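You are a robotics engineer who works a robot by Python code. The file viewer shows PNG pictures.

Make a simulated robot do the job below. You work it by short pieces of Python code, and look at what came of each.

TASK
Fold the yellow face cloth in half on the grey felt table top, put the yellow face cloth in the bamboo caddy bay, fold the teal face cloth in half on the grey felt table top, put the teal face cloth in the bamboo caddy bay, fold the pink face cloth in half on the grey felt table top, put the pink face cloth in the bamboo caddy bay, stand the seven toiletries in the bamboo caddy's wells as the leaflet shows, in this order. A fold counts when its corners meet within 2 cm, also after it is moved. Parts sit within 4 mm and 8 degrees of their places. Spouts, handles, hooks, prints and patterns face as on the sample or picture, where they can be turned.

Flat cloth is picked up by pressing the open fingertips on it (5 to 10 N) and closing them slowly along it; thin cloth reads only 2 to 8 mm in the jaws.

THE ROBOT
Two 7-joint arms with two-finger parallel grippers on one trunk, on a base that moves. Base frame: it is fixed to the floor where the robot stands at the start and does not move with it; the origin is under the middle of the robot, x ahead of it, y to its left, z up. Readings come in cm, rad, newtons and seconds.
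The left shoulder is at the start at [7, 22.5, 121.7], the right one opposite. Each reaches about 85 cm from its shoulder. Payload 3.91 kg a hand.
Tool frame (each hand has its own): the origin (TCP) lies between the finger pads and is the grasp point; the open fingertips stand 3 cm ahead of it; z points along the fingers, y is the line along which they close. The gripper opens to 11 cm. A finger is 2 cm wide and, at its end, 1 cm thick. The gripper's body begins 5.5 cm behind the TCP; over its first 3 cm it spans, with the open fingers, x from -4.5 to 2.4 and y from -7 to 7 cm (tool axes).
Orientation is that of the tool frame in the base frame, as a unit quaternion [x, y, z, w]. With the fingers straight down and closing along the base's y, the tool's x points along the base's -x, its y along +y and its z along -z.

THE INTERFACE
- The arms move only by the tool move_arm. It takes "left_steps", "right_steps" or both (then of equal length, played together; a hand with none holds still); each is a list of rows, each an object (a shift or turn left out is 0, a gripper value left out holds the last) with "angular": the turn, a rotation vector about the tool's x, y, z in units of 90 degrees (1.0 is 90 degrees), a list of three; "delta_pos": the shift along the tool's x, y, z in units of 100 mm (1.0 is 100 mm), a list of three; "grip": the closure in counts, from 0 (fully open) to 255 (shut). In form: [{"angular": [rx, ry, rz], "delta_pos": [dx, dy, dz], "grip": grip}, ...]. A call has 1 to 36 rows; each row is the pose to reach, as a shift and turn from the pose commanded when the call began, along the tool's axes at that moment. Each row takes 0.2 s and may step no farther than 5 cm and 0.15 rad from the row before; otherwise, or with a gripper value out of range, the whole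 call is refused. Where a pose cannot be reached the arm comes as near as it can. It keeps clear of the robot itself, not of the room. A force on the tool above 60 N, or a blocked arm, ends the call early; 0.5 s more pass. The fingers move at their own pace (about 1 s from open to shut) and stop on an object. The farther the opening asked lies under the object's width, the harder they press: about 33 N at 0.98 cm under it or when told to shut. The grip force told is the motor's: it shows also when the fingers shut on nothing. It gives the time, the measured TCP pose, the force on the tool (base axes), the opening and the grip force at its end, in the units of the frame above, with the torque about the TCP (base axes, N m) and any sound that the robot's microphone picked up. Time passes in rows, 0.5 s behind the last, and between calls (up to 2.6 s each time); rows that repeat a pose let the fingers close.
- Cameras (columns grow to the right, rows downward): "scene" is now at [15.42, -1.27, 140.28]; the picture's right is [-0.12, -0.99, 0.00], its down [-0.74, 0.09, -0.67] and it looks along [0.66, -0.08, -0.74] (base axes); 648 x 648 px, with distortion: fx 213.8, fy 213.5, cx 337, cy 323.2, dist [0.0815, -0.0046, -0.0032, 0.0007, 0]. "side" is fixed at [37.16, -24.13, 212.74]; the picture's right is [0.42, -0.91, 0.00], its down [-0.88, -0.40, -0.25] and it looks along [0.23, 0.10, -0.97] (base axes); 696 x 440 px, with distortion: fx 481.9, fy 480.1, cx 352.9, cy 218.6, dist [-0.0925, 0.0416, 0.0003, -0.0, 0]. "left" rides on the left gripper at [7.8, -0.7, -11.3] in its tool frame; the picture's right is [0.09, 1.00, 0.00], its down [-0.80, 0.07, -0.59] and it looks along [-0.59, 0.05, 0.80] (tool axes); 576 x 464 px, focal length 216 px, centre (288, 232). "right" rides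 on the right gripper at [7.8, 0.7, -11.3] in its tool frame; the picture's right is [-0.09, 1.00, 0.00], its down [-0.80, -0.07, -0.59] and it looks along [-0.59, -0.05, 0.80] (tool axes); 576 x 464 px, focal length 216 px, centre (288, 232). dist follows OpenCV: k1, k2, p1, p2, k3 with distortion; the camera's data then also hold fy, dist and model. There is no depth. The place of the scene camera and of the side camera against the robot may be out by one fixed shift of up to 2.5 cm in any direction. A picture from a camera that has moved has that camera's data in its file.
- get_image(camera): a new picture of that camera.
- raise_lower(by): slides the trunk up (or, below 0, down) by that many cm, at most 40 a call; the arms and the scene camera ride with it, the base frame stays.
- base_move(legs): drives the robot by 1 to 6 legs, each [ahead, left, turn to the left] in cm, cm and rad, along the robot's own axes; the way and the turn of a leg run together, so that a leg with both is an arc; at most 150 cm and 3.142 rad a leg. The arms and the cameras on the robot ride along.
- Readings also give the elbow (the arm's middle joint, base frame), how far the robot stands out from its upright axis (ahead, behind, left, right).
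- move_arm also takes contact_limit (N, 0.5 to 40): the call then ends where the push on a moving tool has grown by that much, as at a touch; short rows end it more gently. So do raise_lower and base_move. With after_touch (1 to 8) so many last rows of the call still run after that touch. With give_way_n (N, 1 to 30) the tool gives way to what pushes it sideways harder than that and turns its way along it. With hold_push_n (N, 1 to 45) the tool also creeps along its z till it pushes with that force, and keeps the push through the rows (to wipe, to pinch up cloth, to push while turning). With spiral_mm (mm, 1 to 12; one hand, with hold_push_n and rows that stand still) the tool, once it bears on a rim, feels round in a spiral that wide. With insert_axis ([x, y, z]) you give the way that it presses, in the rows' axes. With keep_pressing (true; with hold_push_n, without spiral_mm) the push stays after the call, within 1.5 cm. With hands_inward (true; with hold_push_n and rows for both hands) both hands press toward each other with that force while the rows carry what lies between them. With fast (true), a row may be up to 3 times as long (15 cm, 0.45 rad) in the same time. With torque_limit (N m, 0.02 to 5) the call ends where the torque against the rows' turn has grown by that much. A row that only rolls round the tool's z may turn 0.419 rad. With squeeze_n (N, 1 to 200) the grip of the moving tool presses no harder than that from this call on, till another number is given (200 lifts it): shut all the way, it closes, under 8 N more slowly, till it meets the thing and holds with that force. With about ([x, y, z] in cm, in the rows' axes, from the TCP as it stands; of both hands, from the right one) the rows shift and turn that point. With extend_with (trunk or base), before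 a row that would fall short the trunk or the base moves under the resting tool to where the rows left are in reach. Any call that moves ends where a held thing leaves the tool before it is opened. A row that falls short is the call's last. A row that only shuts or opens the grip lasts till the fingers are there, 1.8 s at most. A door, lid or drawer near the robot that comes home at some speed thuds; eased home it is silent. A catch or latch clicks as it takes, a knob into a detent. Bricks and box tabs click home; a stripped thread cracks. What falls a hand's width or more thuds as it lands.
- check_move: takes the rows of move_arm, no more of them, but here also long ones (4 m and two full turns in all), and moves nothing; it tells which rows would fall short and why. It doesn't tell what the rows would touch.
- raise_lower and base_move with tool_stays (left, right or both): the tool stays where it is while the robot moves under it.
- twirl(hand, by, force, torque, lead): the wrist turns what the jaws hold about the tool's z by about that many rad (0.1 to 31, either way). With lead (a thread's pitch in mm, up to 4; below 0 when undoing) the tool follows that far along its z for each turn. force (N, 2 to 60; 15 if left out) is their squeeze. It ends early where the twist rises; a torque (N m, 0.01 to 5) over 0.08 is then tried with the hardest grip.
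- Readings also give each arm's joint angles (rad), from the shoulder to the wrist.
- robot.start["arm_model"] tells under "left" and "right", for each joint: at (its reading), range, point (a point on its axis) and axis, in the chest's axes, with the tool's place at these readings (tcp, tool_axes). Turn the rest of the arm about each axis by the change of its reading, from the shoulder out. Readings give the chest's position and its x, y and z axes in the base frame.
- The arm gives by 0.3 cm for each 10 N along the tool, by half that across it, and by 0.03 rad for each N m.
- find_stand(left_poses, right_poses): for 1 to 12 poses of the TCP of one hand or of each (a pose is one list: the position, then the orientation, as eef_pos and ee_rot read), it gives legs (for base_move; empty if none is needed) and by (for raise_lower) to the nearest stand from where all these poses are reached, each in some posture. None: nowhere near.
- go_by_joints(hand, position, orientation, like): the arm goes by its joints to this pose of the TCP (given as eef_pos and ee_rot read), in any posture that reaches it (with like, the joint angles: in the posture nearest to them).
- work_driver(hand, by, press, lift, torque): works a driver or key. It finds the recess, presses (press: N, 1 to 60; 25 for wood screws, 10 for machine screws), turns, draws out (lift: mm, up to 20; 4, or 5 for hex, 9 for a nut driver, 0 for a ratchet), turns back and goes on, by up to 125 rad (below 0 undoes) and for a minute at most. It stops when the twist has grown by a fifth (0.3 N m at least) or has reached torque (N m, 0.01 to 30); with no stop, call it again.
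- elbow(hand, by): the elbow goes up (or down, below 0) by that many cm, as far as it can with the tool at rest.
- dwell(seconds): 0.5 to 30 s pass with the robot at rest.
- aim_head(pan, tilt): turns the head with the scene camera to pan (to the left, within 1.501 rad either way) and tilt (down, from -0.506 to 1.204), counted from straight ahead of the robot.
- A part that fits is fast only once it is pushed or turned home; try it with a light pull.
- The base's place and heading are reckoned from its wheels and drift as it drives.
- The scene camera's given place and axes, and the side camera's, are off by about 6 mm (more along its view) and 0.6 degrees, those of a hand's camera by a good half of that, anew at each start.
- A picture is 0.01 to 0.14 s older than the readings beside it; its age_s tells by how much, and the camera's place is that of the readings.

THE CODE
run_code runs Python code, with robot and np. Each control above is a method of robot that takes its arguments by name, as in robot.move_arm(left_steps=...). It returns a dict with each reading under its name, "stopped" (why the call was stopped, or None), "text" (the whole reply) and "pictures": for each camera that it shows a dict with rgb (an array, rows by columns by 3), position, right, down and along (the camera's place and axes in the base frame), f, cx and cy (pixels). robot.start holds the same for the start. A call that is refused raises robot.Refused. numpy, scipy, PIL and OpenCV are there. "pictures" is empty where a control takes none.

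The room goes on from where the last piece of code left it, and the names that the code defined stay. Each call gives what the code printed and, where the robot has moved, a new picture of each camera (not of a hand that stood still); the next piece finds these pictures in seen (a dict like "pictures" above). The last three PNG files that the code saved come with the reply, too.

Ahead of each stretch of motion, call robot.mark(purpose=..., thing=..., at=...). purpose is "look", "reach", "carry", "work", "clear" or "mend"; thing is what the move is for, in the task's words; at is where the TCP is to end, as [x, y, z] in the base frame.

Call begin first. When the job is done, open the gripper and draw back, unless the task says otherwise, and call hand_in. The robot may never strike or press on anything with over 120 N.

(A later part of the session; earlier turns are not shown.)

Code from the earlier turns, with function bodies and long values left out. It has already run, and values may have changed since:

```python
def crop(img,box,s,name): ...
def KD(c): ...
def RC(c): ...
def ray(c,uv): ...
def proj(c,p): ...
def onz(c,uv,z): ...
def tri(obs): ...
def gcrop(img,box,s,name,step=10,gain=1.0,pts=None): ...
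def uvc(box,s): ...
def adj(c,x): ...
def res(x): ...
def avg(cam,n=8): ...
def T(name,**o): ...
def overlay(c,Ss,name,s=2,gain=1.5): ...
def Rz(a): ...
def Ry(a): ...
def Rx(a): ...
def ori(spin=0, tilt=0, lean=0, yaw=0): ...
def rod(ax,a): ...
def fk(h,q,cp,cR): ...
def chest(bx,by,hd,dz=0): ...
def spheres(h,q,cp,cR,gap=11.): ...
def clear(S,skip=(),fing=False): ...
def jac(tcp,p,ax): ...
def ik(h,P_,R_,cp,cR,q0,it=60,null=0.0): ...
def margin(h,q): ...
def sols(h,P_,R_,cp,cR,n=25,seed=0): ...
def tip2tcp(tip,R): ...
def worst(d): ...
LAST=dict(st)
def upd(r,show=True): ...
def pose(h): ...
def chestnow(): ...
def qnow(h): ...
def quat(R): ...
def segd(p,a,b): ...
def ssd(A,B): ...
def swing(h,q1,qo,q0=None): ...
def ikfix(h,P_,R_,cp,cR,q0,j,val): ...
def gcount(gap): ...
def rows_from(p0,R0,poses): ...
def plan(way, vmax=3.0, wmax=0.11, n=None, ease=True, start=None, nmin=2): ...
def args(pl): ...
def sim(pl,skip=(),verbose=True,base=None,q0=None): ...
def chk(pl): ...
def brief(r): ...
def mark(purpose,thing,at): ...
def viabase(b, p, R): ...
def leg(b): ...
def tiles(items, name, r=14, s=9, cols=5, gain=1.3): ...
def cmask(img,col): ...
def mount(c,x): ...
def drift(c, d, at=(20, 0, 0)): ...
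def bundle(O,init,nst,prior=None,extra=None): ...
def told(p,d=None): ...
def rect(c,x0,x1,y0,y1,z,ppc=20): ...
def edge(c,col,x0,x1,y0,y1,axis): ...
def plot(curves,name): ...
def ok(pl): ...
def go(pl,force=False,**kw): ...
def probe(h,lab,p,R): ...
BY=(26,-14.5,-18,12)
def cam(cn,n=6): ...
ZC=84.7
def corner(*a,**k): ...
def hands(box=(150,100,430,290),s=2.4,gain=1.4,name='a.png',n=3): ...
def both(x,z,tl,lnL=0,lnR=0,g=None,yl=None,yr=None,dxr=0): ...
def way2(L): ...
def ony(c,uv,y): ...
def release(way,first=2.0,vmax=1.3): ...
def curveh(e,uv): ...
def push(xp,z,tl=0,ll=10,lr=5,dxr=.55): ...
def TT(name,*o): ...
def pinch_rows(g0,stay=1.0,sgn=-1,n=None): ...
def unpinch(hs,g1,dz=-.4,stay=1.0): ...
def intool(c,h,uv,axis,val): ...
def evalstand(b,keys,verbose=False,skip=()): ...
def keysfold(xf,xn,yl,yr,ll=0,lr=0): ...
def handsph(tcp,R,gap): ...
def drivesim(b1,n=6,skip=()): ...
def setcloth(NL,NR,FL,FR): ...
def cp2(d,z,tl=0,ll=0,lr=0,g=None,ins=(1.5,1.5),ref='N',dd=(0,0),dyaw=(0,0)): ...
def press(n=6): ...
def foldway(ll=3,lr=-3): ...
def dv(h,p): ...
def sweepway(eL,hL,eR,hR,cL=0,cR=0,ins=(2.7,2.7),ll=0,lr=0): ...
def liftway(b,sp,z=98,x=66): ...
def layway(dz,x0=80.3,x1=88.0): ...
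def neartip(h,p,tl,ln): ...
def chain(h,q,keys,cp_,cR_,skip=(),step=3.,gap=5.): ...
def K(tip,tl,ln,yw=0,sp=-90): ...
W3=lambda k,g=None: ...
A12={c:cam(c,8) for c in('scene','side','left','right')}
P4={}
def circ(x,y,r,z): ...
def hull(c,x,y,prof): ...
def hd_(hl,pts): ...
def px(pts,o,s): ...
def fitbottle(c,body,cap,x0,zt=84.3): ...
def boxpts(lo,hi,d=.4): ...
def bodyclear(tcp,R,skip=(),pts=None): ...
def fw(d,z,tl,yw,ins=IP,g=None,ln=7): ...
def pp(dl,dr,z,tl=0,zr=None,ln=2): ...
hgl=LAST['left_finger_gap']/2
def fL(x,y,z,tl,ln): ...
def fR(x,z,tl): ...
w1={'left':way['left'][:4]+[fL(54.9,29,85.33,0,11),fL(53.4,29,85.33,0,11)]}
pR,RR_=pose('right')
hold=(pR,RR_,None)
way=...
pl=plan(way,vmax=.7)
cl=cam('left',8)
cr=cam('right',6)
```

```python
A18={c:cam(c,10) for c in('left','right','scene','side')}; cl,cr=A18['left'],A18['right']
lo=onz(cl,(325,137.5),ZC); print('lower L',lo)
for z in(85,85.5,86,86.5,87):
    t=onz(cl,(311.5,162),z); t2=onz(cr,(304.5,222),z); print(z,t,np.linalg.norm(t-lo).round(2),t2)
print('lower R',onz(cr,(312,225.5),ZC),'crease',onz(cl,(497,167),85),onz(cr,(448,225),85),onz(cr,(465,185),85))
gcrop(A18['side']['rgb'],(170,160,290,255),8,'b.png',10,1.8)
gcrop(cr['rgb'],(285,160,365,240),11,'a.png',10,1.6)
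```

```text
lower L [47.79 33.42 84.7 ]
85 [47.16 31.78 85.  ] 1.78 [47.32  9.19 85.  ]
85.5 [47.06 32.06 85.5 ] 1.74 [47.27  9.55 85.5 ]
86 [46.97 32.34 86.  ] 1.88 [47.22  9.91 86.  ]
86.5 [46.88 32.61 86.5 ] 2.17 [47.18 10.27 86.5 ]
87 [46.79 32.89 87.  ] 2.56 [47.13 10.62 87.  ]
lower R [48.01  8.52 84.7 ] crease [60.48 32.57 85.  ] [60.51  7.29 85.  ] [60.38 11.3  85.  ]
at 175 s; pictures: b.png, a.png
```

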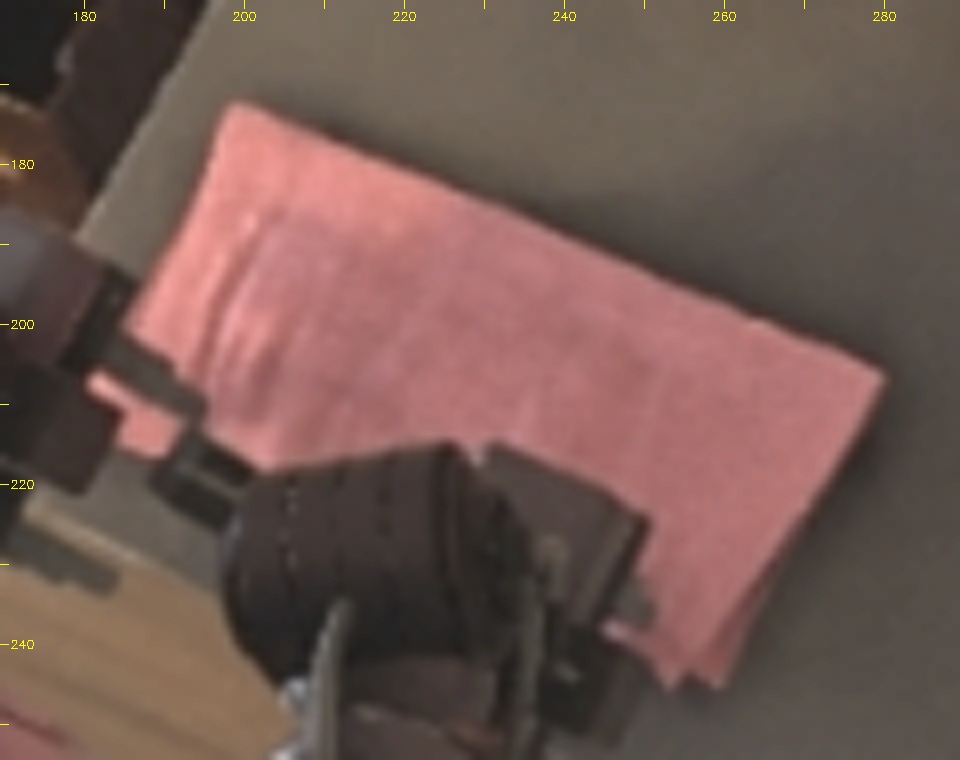

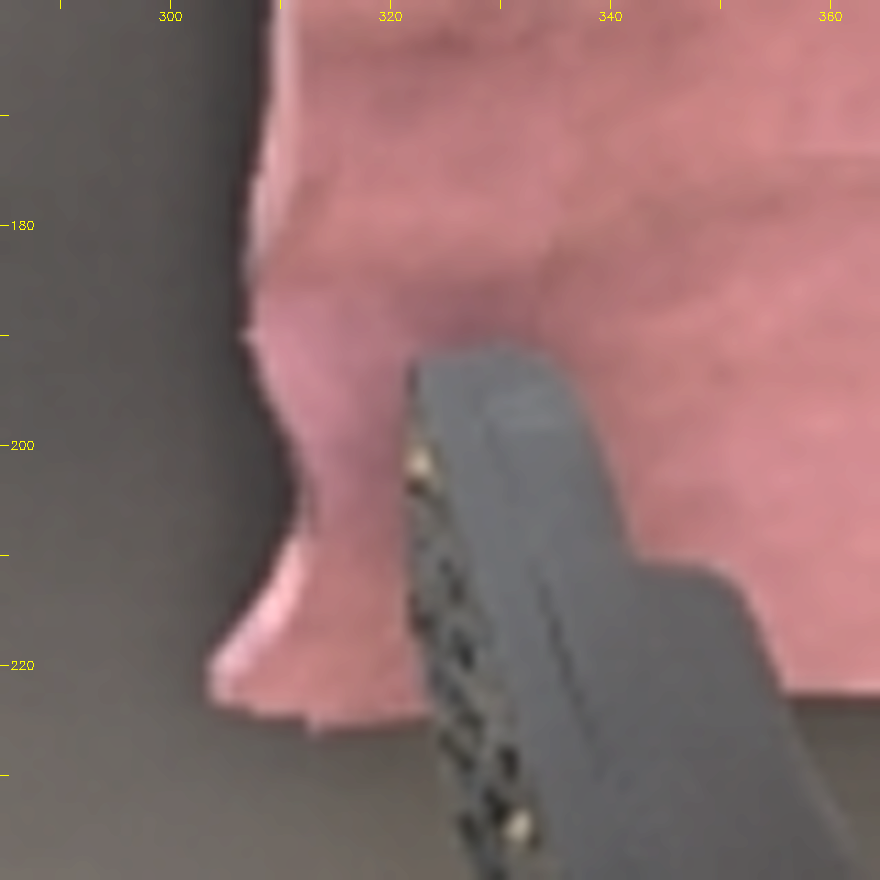

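```python
def sm(x,yl,yr,z,tl=2,ll=3,lr=0): return (W3(K([x,yl,z],tl,ll,.4)),W3(K([x,yr,z],tl,lr,.4)))
way=way2([sm(46.6,29.2,11.5,87.6,2,9,2),sm(50,30.2,10.9,88,2,5,1),sm(51.6,30.8,10.5,87,2),sm(51.7,30.8,10.5,85.0)])
pl=plan(way,vmax=1.3); sim(pl)
mark('work','pink face cloth',way['left'][-1][0])
r=go(pl)
hands(box=(180,110,450,290),s=2.5)
```

```text
left 10 rows; ik err 0.0 margin 0.16 q [-0.56  0.14 -0.29  2.19 -0.3  -1.57 -0.88] [('table', 8.7), ('purple', 16.7), ('pcap', 17.2), ('f:purple', 18.1)]
right 10 rows; ik err 0.0 margin 0.27 q [-0.28  0.34 -0.73  2.1   0.44 -1.65  1.85] [('table', 8.8), ('orange', 15.2), ('ocap', 15.4), ('f:orange', 16.3)]
arms apart 3.2
t 177.7 stopped: None
  left tcp [51.65 31.02 87.99] tip [51.77 30.86 85.  ] F [1.1 0.7 1.8] gap 5.41 gf 0.0 q [-0.56  0.17 -0.31  2.2  -0.23 -1.55 -0.91] elb [18.7, 48.2, 107.4]
  right tcp [51.64 10.53 88.04] tip [51.74 10.53 85.04] F [-0.4  2.1 -1. ] gap 5.38 gf 0.1 q [-0.27  0.35 -0.75  2.1   0.49 -1.65  1.82] elb [22.7, -10.7, 105.5]
  > left joints allow a turn about the tool's z of: [2.793, -4.887]
  > right joints allow a turn about the tool's z of: [1.571, -2.443]
at 178 s; pictures: scene, right, left, side, a.png
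```

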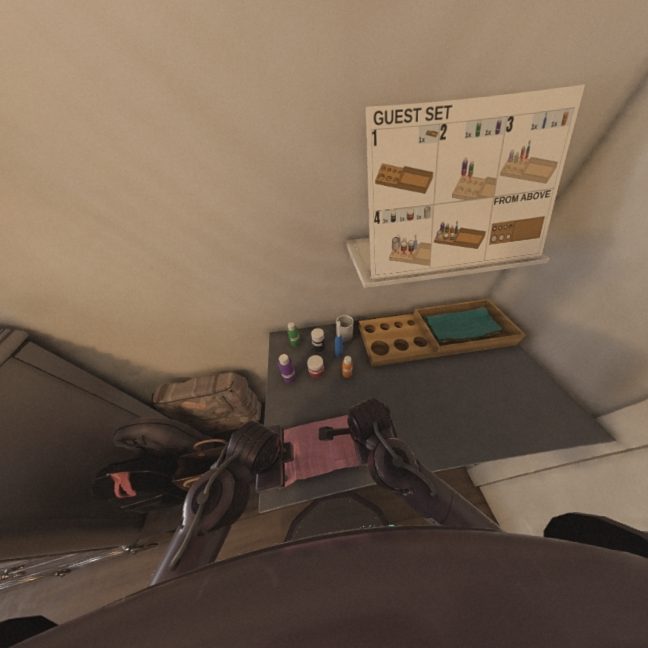

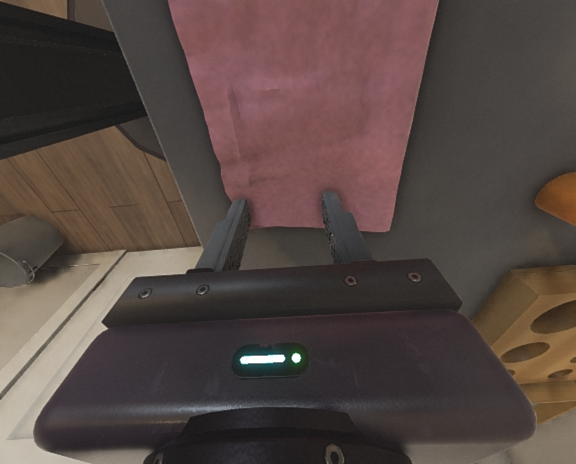

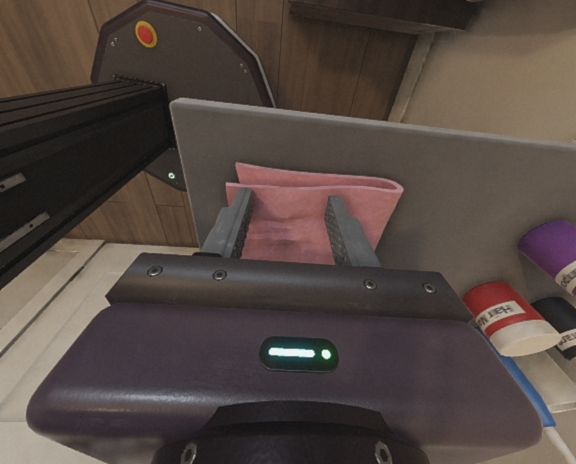

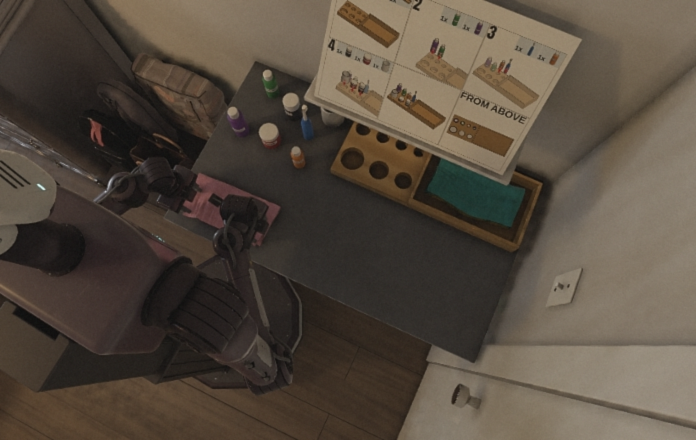

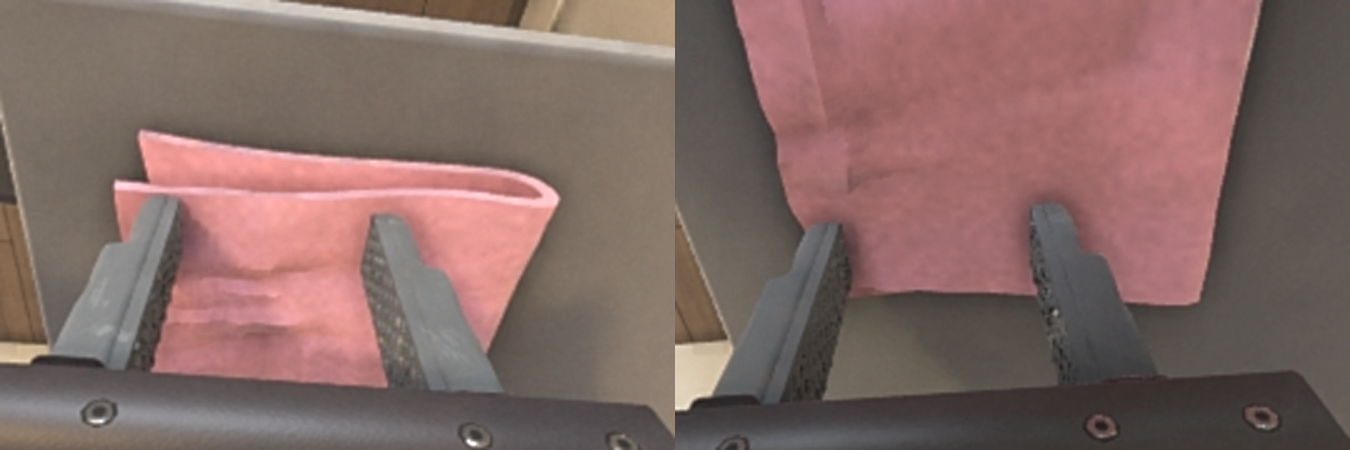

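```python
way=way2([sm(51.75,30.9,10.5,84.82),sm(52.1,32.2,9.25,84.82),sm(52.15,32.25,9.2,85.3),sm(52.3,32.2,9.2,86.6),sm(54.5,31.6,9.3,87.8,2,2,0)])
for h in way: way[h][-1]=(*way[h][-1][:2],5.9); way[h][-2]=(*way[h][-2][:2],5.4)
pl=plan(way,vmax=.55); 
for h in pl:
    ps=pl[h][2]
    for i,(p,R,g) in enumerate(ps): ps[i]=(p,R,None if (p+3*R[:,2])[2]<86.5 else 5.9)
sim(pl)
r=go(pl)
A19={c:cam(c,10) for c in('left','right','scene','side')}; cl,cr=A19['left'],A19['right']
gcrop(cl['rgb'],(180,130,400,270),5,'a.png',10,1.5)
gcrop(cr['rgb'],(150,100,400,270),4.2,'b.png',10,1.5)
gcrop(A19['side']['rgb'],(170,160,290,255),8,'c.png',10,1.8)
```

```text
left 13 rows; ik err 0.0 margin 0.27 q [-0.48  0.06 -0.24  2.21 -0.29 -1.69 -0.96] [('table', 8.5), ('purple', 14.2), ('pcap', 14.6), ('f:purple', 15.2)]
right 13 rows; ik err 0.0 margin 0.26 q [-0.24  0.29 -0.63  2.13  0.38 -1.75  1.81] [('table', 8.6), ('ocap', 13.2), ('f:orange', 13.3), ('orange', 13.4)]
arms apart 5.1
t 180.8 stopped: None
  left tcp [54.36 31.72 90.74] tip [54.47 31.61 87.74] F [ 0.3 -0.4  0.3] gap 5.9 gf 0.1 q [-0.49  0.07 -0.25  2.22 -0.25 -1.68 -0.99] elb [20.3, 45.41, 106.2]
  right tcp [54.35  9.28 90.83] tip [54.47  9.28 87.83] F [-0.1  3.1 -0.2] gap 5.9 gf 0.0 q [-0.21  0.32 -0.68  2.13  0.48 -1.75  1.77] elb [24.2, -10.0, 105.0]
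  > left joints allow a turn about the tool's z of: [1.745, -0.698]
  > right joints allow a turn about the tool's z of: [1.571, -1.745]
at 181 s; pictures: scene, right, left, side, a.png, b.png, c.png
```

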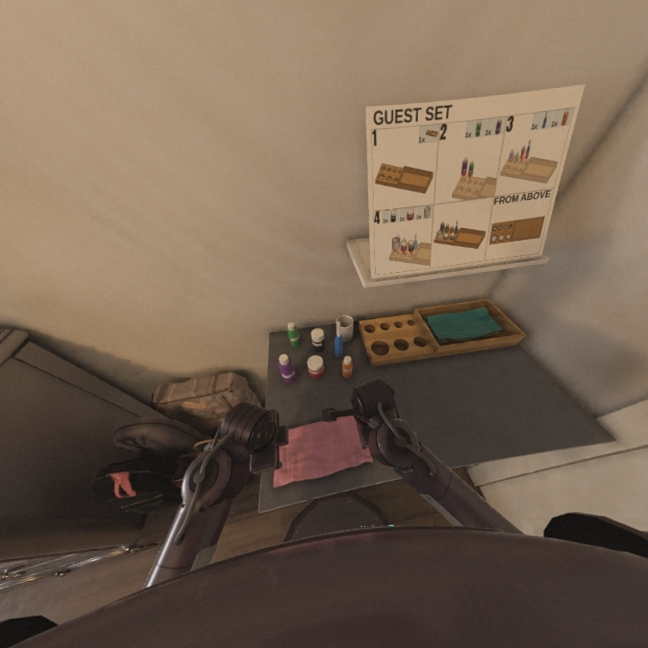

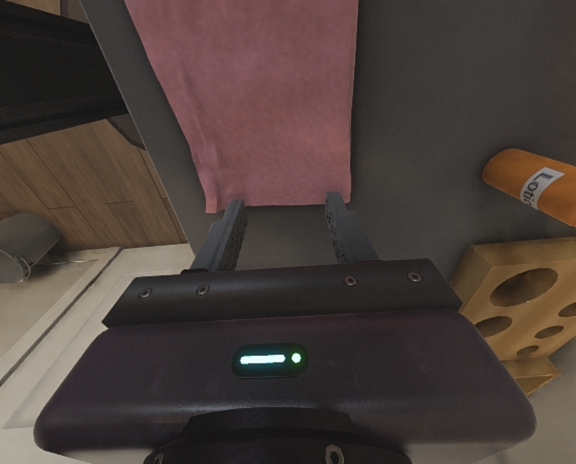

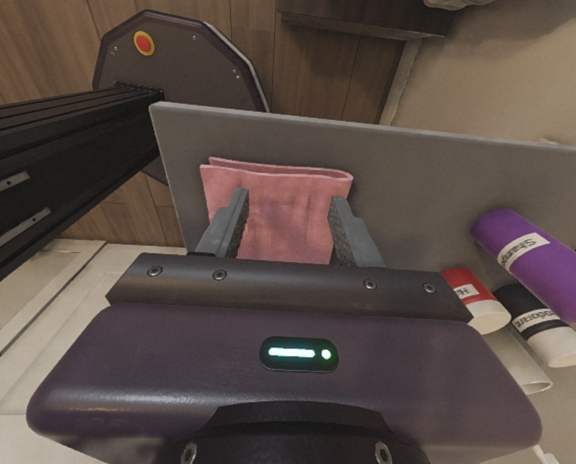

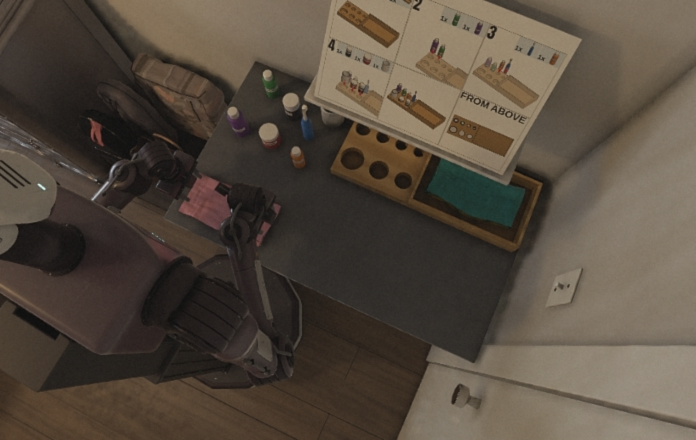

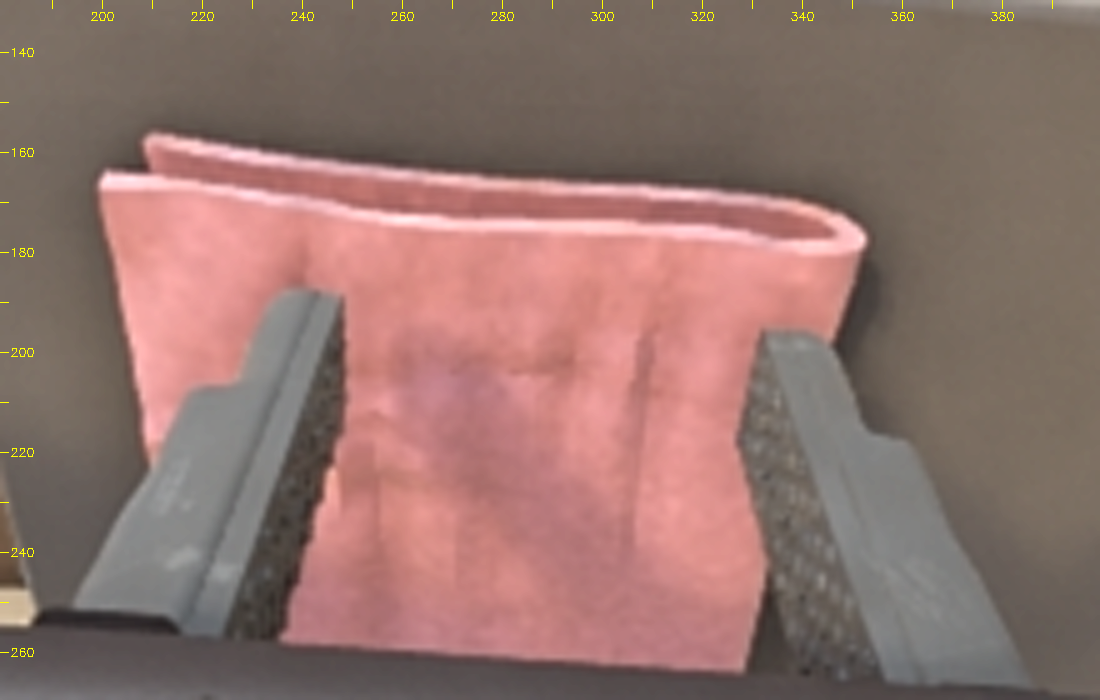

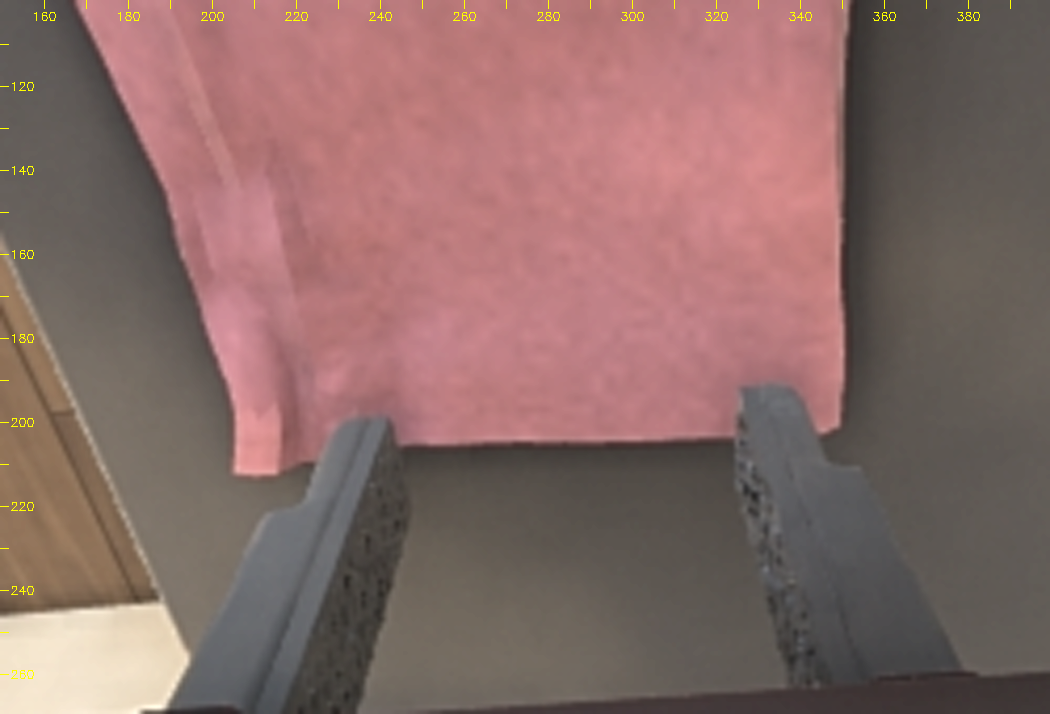

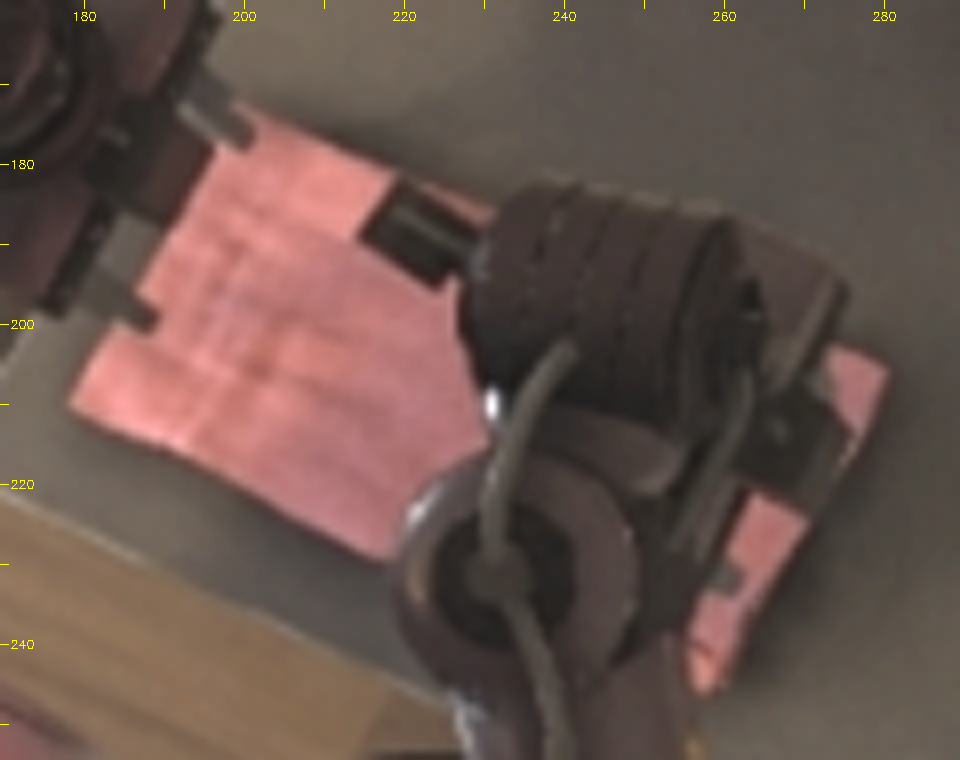

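```python
lo=onz(cl,(209,158.5),ZC); print('lower L',lo)
for z in(85,85.5,86,86.5):
    t=onz(cl,(199.8,166.5),z); t2=onz(cr,(205,212),z); print(z,t,np.linalg.norm(t-lo).round(2),t2,np.linalg.norm(t2-[48.01,8.5,84.7]).round(2))
dsd=onz(A12['side'],corner(A12['side']['rgb'],(177,217),'p'),ZC)-P4['NL']; print(dsd)
print('side',onz(A19['side'],(177.8,210.3),85.4)-dsd,onz(A19['side'],(257.7,246),85.4)-dsd)
print('crease',onz(cl,(352.5,177.5),85.1),[onz(cr,p,85.1) for p in((349.5,201.5),(350.5,180),(350,150),(352,100))])
gcrop(A19['scene']['rgb'],(260,405,380,495),8,'a.png',10,1.5)
gcrop(cr['rgb'],(170,130,250,225),10,'b.png',10,1.6)
```

```text
lower L [48.08 33.29 84.7 ]
85 [47.37 32.7  85.  ] 0.98 [47.23  7.85 85.  ] 1.06
85.5 [47.54 32.92 85.5 ] 1.04 [47.45  8.13 85.5 ] 1.04
86 [47.72 33.13 86.  ] 1.36 [47.67  8.4  86.  ] 1.35
86.5 [47.89 33.35 86.5 ] 1.81 [47.9   8.68 86.5 ] 1.81
[0.65 0.81 0.  ]
side [47.49 33.09 85.4 ] [47.87  8.42 85.4 ]
crease [59.78 32.83 85.1 ] [array([60.33,  7.58, 85.1 ]), array([60.24,  9.64, 85.1 ]), array([59.99, 12.12, 85.1 ]), array([59.85, 15.47, 85.1 ])]
at 181 s; pictures: a.png, b.png
```

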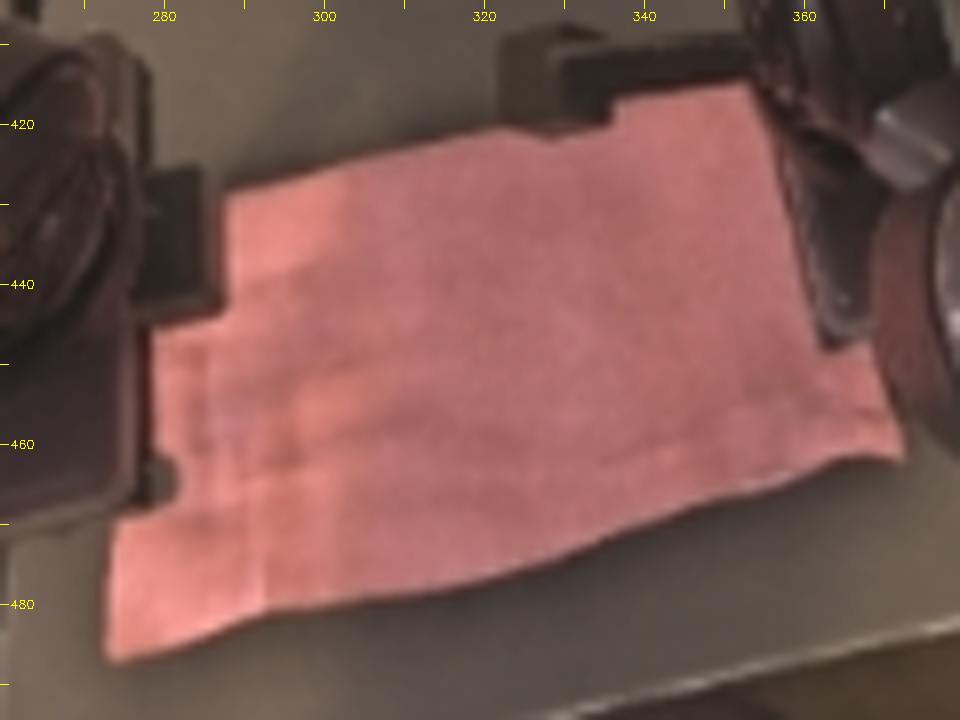

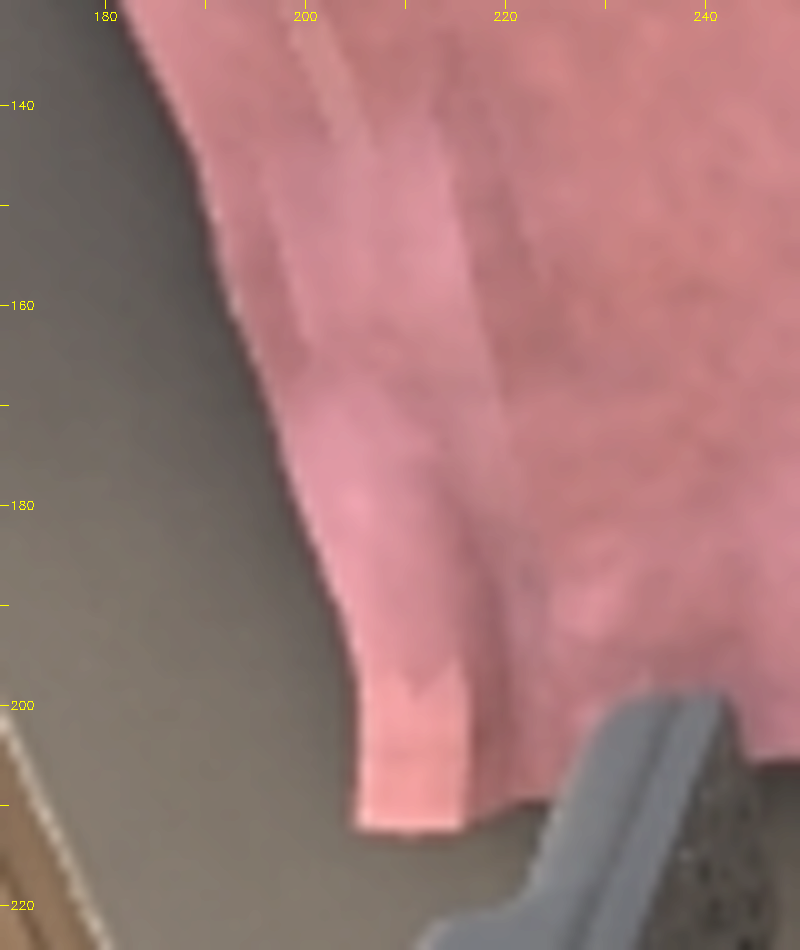

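```python
def cr2_(z,tl=0,dx=0,ll=2): return (W3(K([57.15+dx,30.9,z],tl,ll,1)),W3(K([57.55+dx,9.15,z],tl,0,1)))
way=way2([cr2_(87.2,1,-.4),cr2_(85.6,0,0,0)])
pl=plan(way,vmax=1.3); sim(pl)
mark('reach','pink face cloth',way['left'][-1][0])
r=go(pl)
if r and not r['stopped']: press(8)
hands(box=(150,110,430,290),s=2.4)
```

```text
left 6 rows; ik err 0.0 margin 0.29 q [-0.35  0.08 -0.29  2.07 -0.21 -1.71 -0.98] [('table', 9.5), ('purple', 10.9), ('pcap', 11.3), ('f:purple', 12.1)]
right 6 rows; ik err 0.0 margin 0.24 q [-0.18  0.18 -0.56  1.98  0.35 -1.74  1.72] [('ocap', 9.4), ('orange', 9.4), ('table', 9.5), ('f:orange', 10.0)]
arms apart 5.8
t 182.4 stopped: None
  left tcp [57.26 30.95 88.61] tip [57.25 30.95 85.61] F [ 0.4 -0.1 -0.7] gap 5.9 gf 0.2 q [-0.35  0.07 -0.28  2.06 -0.24 -1.72 -0.96] elb [24.2, 44.9, 104.7]
  right tcp [57.52  9.16 88.6 ] tip [57.53  9.16 85.6 ] F [-0.3  0.2 -0.6] gap 5.9 gf 0.0 q [-0.16  0.21 -0.6   1.98  0.46 -1.74  1.66] elb [25.9, -6.9, 104.0]
  > left joints allow a turn about the tool's z of: [1.92, -0.524]
  > right joints allow a turn about the tool's z of: [1.745, -1.571]
t 184.2 stopped: None
  left tcp [57.21 30.9  87.61] tip [57.2  30.9  84.61] F [0.8 1.9 6.5] gap 5.9 gf 0.1 q [-0.35  0.07 -0.28  2.04 -0.24 -1.69 -0.95] elb [24.3, 45.0, 104.7]
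  right tcp [57.58  9.16 87.44] tip [57.58  9.16 84.44] F [0.3 0.7 8.2] gap 5.88 gf 0.0 q [-0.17  0.19 -0.59  1.94  0.46 -1.71  1.64] elb [25.7, -6.4, 104.0]
  > left joints allow a turn about the tool's z of: [2.094, -0.698]
  > right joints allow a turn about the tool's z of: [1.92, -1.745]
at 184 s; pictures: scene, right, left, side, a.png
```

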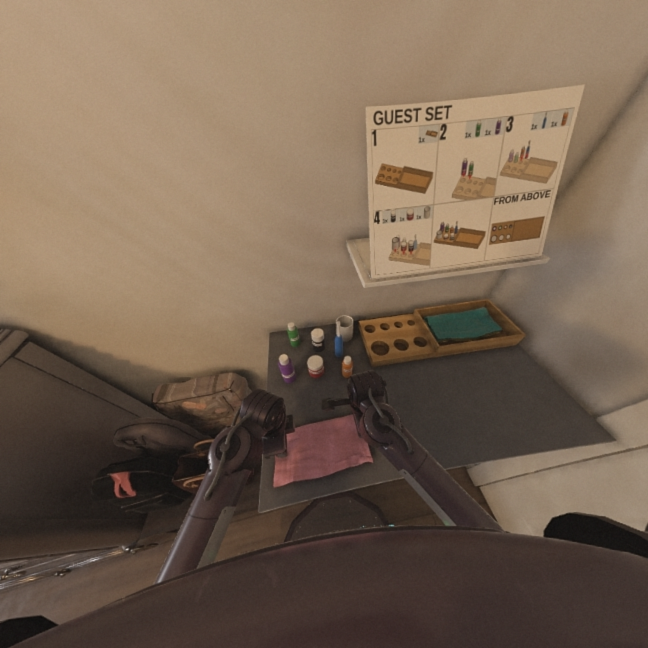

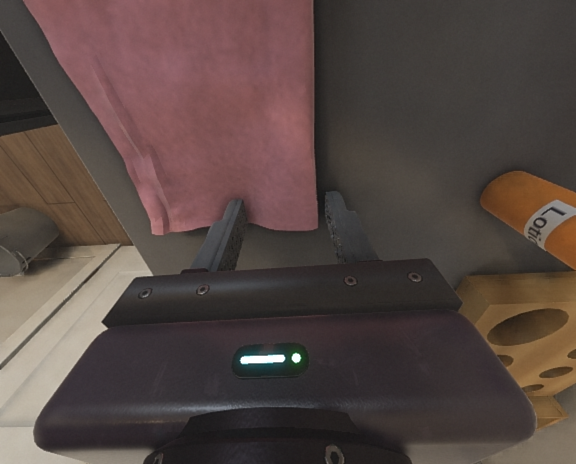

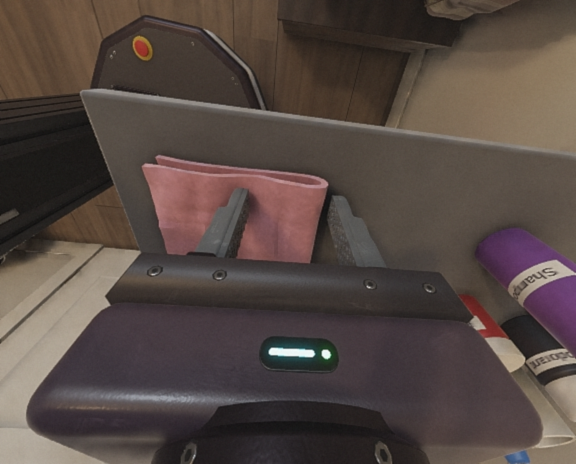

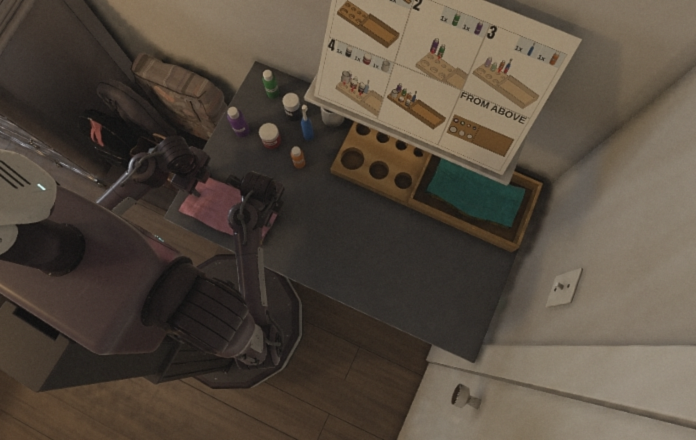

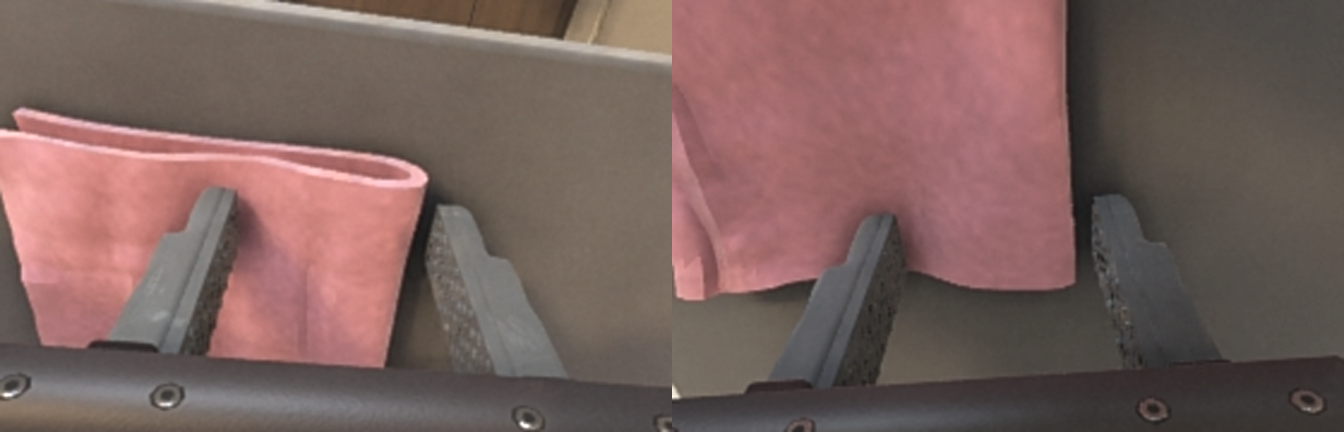

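```python
mark('work','pink face cloth',pose('left')[0]-[2.4,0,0])
rows=[{},{}]+pinch_rows(5.95)
r=upd(robot.move_arm(left_steps=rows,right_steps=rows,hold_push_n=7),False); brief(r)
hands(box=(150,110,430,290),s=2.4)
```

```text
t 187.5 stopped: None
  left tcp [54.96 30.82 87.58] tip [54.97 30.82 84.58] F [4.9 0.  7. ] gap 0.75 gf 31.8 q [-0.42  0.12 -0.31  2.09 -0.24 -1.66 -0.91] elb [22.4, 46.6, 105.4]
  right tcp [55.35  9.15 87.46] tip [55.36  9.17 84.46] F [3.5 2.3 6.9] gap 0.86 gf 14.0 q [-0.23  0.23 -0.62  2.    0.48 -1.69  1.66] elb [23.9, -7.6, 104.5]
  > left joints allow a turn about the tool's z of: [2.443, -0.698]
  > right joints allow a turn about the tool's z of: [1.745, -1.745]
at 188 s; pictures: scene, right, left, side, a.png
```

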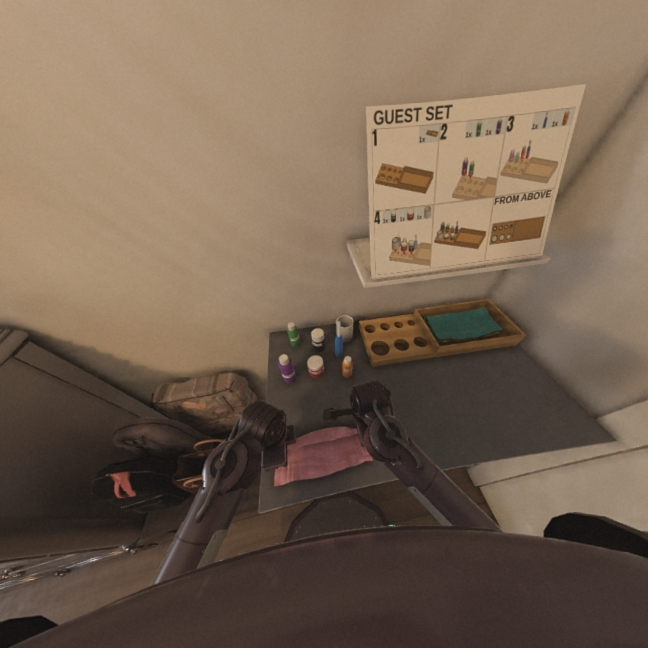

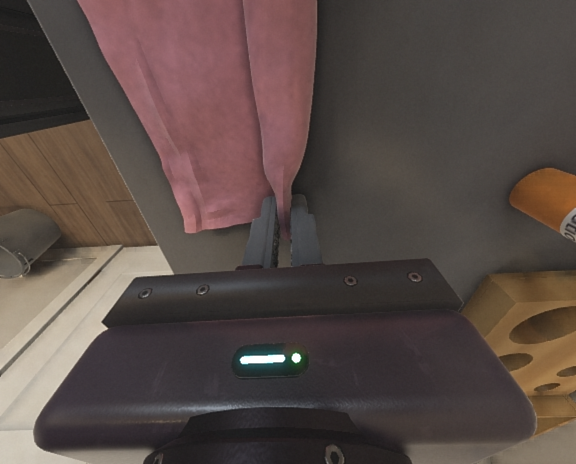

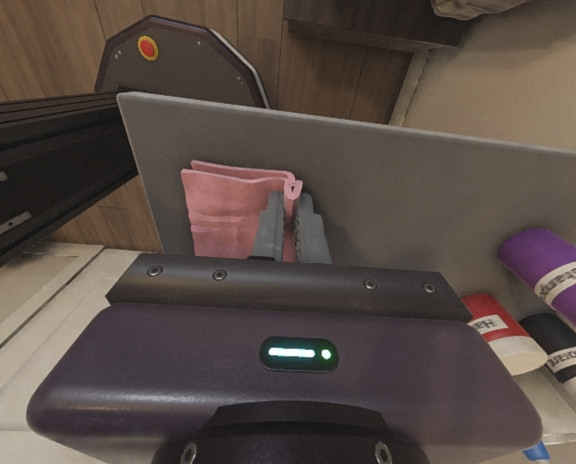

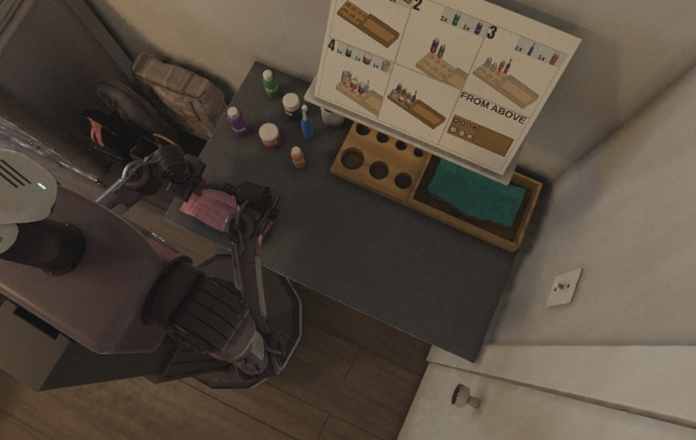

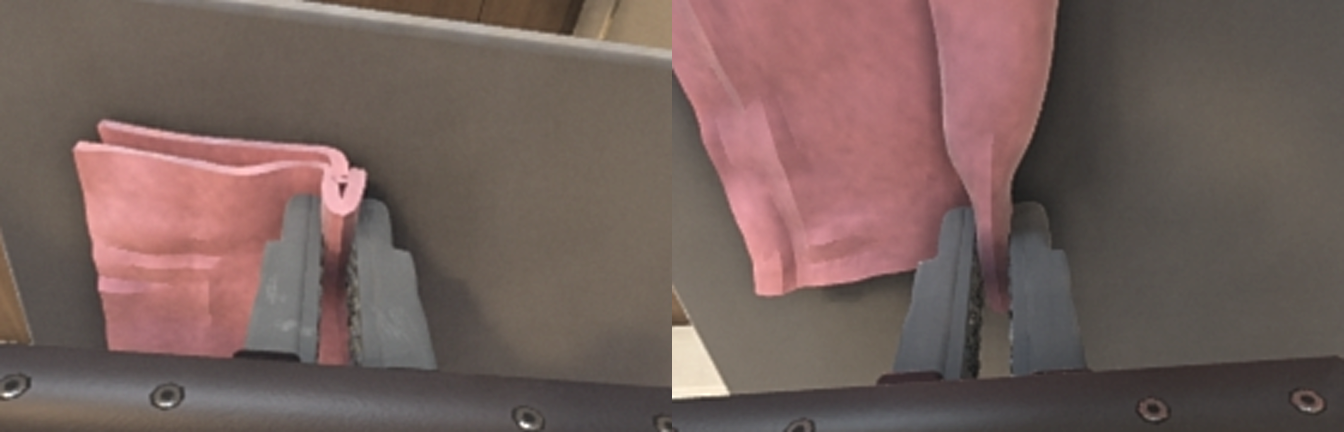

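```python
tips={h:pose(h)[0]+3*pose(h)[1][:,2] for h in('left','right')}
SP=np.linalg.norm((tips['left']-tips['right'])[:2]); print(SP,BY)
way=liftway(BY,SP); pl=plan(way,vmax=2.0); qq=sim(pl); print(ok(pl))
print([(w[-1][0]+3*w[-1][1][:,2]) for w in way.values()])
print([round(np.linalg.norm((a[0]+3*a[1][:,2])-(b[0]+3*b[1][:,2])),2) for a,b in zip(pl['left'][2],pl['right'][2])])
print(min(min(bodyclear(p,R).values()) for h in pl for p,R,_ in pl[h][2]))
```

```text
21.65653760760944 (26, -14.5, -18, 12)
left 15 rows; ik err 0.0 margin 0.13 q [ 0.45  0.5  -1.16  2.15 -0.33 -1.6   0.37] [('table', 9.2), ('f:red', 10.9), ('f:ocap', 11.5), ('f:pcap', 11.8)]
right 15 rows; ik err 0.0 margin 0.16 q [-0.26 -0.02 -0.1   2.22  0.18 -1.3   1.07] [('table', 9.0), ('f:ocap', 9.6), ('f:orange', 10.4), ('f:block', 11.0)]
arms apart 5.8
(True, 'every row is in reach')
[array([65.8 , 18.66, 98.  ]), array([71.14, -2.33, 98.  ])]
[np.float64(21.66), np.float64(21.66), np.float64(21.64), np.float64(21.62), np.float64(21.6), np.float64(21.57), np.float64(21.54), np.float64(21.52), np.float64(21.51), np.float64(21.52), np.float64(21.54), np.float64(21.57), np.float64(21.61), np.float64(21.64), np.float64(21.66)]
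9.144938386046974
at 188 s; pictures: scene, side
```

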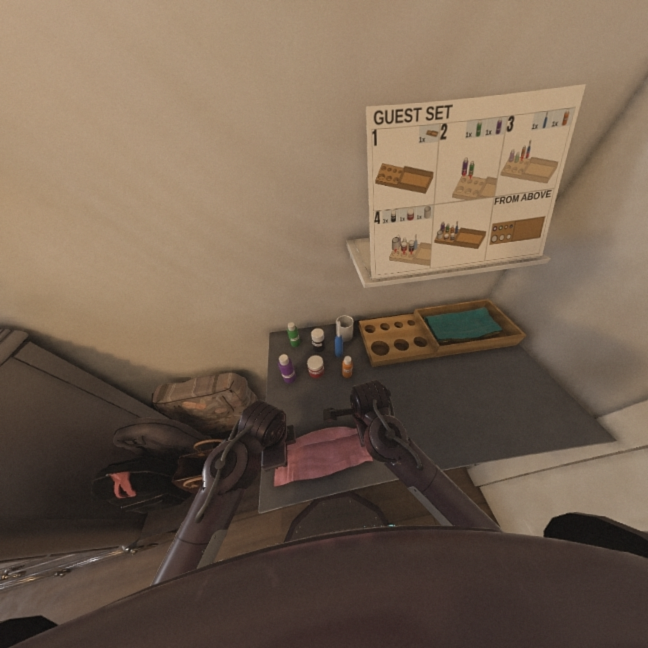

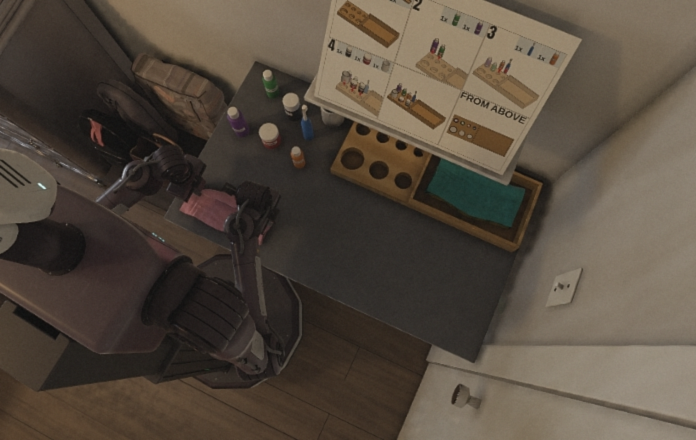

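```python
way=liftway(BY,SP,x=63.5); pl=plan(way,vmax=2.0); qq=sim(pl)
mark('carry','pink face cloth',way['left'][-1][0])
r=go(pl)
if r and not r['stopped']:
    A20={c:cam(c,6) for c in('left','right','scene','side')}; L20=dict(LAST); drivesim(BY,12)
hands(box=(100,60,480,290),s=1.8)
```

```text
left 15 rows; ik err 0.0 margin 0.12 q [ 0.47  0.49 -1.23  2.18 -0.36 -1.65  0.47] [('table', 9.1), ('f:ocap', 12.7), ('f:red', 12.7), ('purple', 13.2)]
right 15 rows; ik err 0.01 margin 0.14 q [-0.35 -0.05 -0.06  2.29  0.13 -1.28  1.06] [('table', 9.0), ('f:ocap', 11.0), ('orange', 11.6), ('f:orange', 11.6)]
arms apart 5.8
t 191.0 stopped: None
  left tcp [61.37 18.13 99.96] tip [63.22 17.97 97.6 ] F [-1.9 -1.  -2.1] gap 0.73 gf 30.3 q [ 0.5   0.5  -1.28  2.18 -0.29 -1.65  0.44] elb [47.0, 54.5, 109.9]
  right tcp [ 66.61  -2.92 100.07] tip [68.43 -2.95 97.68] F [-1.3  1.6  0.1] gap 0.83 gf 13.1 q [-0.37 -0.02 -0.05  2.29  0.09 -1.27  1.13] elb [20.4, -0.6, 104.8]
  > left joints allow a turn about the tool's z of: [0.524, -3.491]
  > right joints allow a turn about the tool's z of: [0.873, -6.283]
[('r:switch', 4.7), ('r:frame', 5.5), ('r:wallR', 5.8), ('l:ocap', 9.8), ('l:orange', 10.7), ('r:ocap', 11.9)]
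at 191 s; pictures: scene, right, left, side, a.png
```

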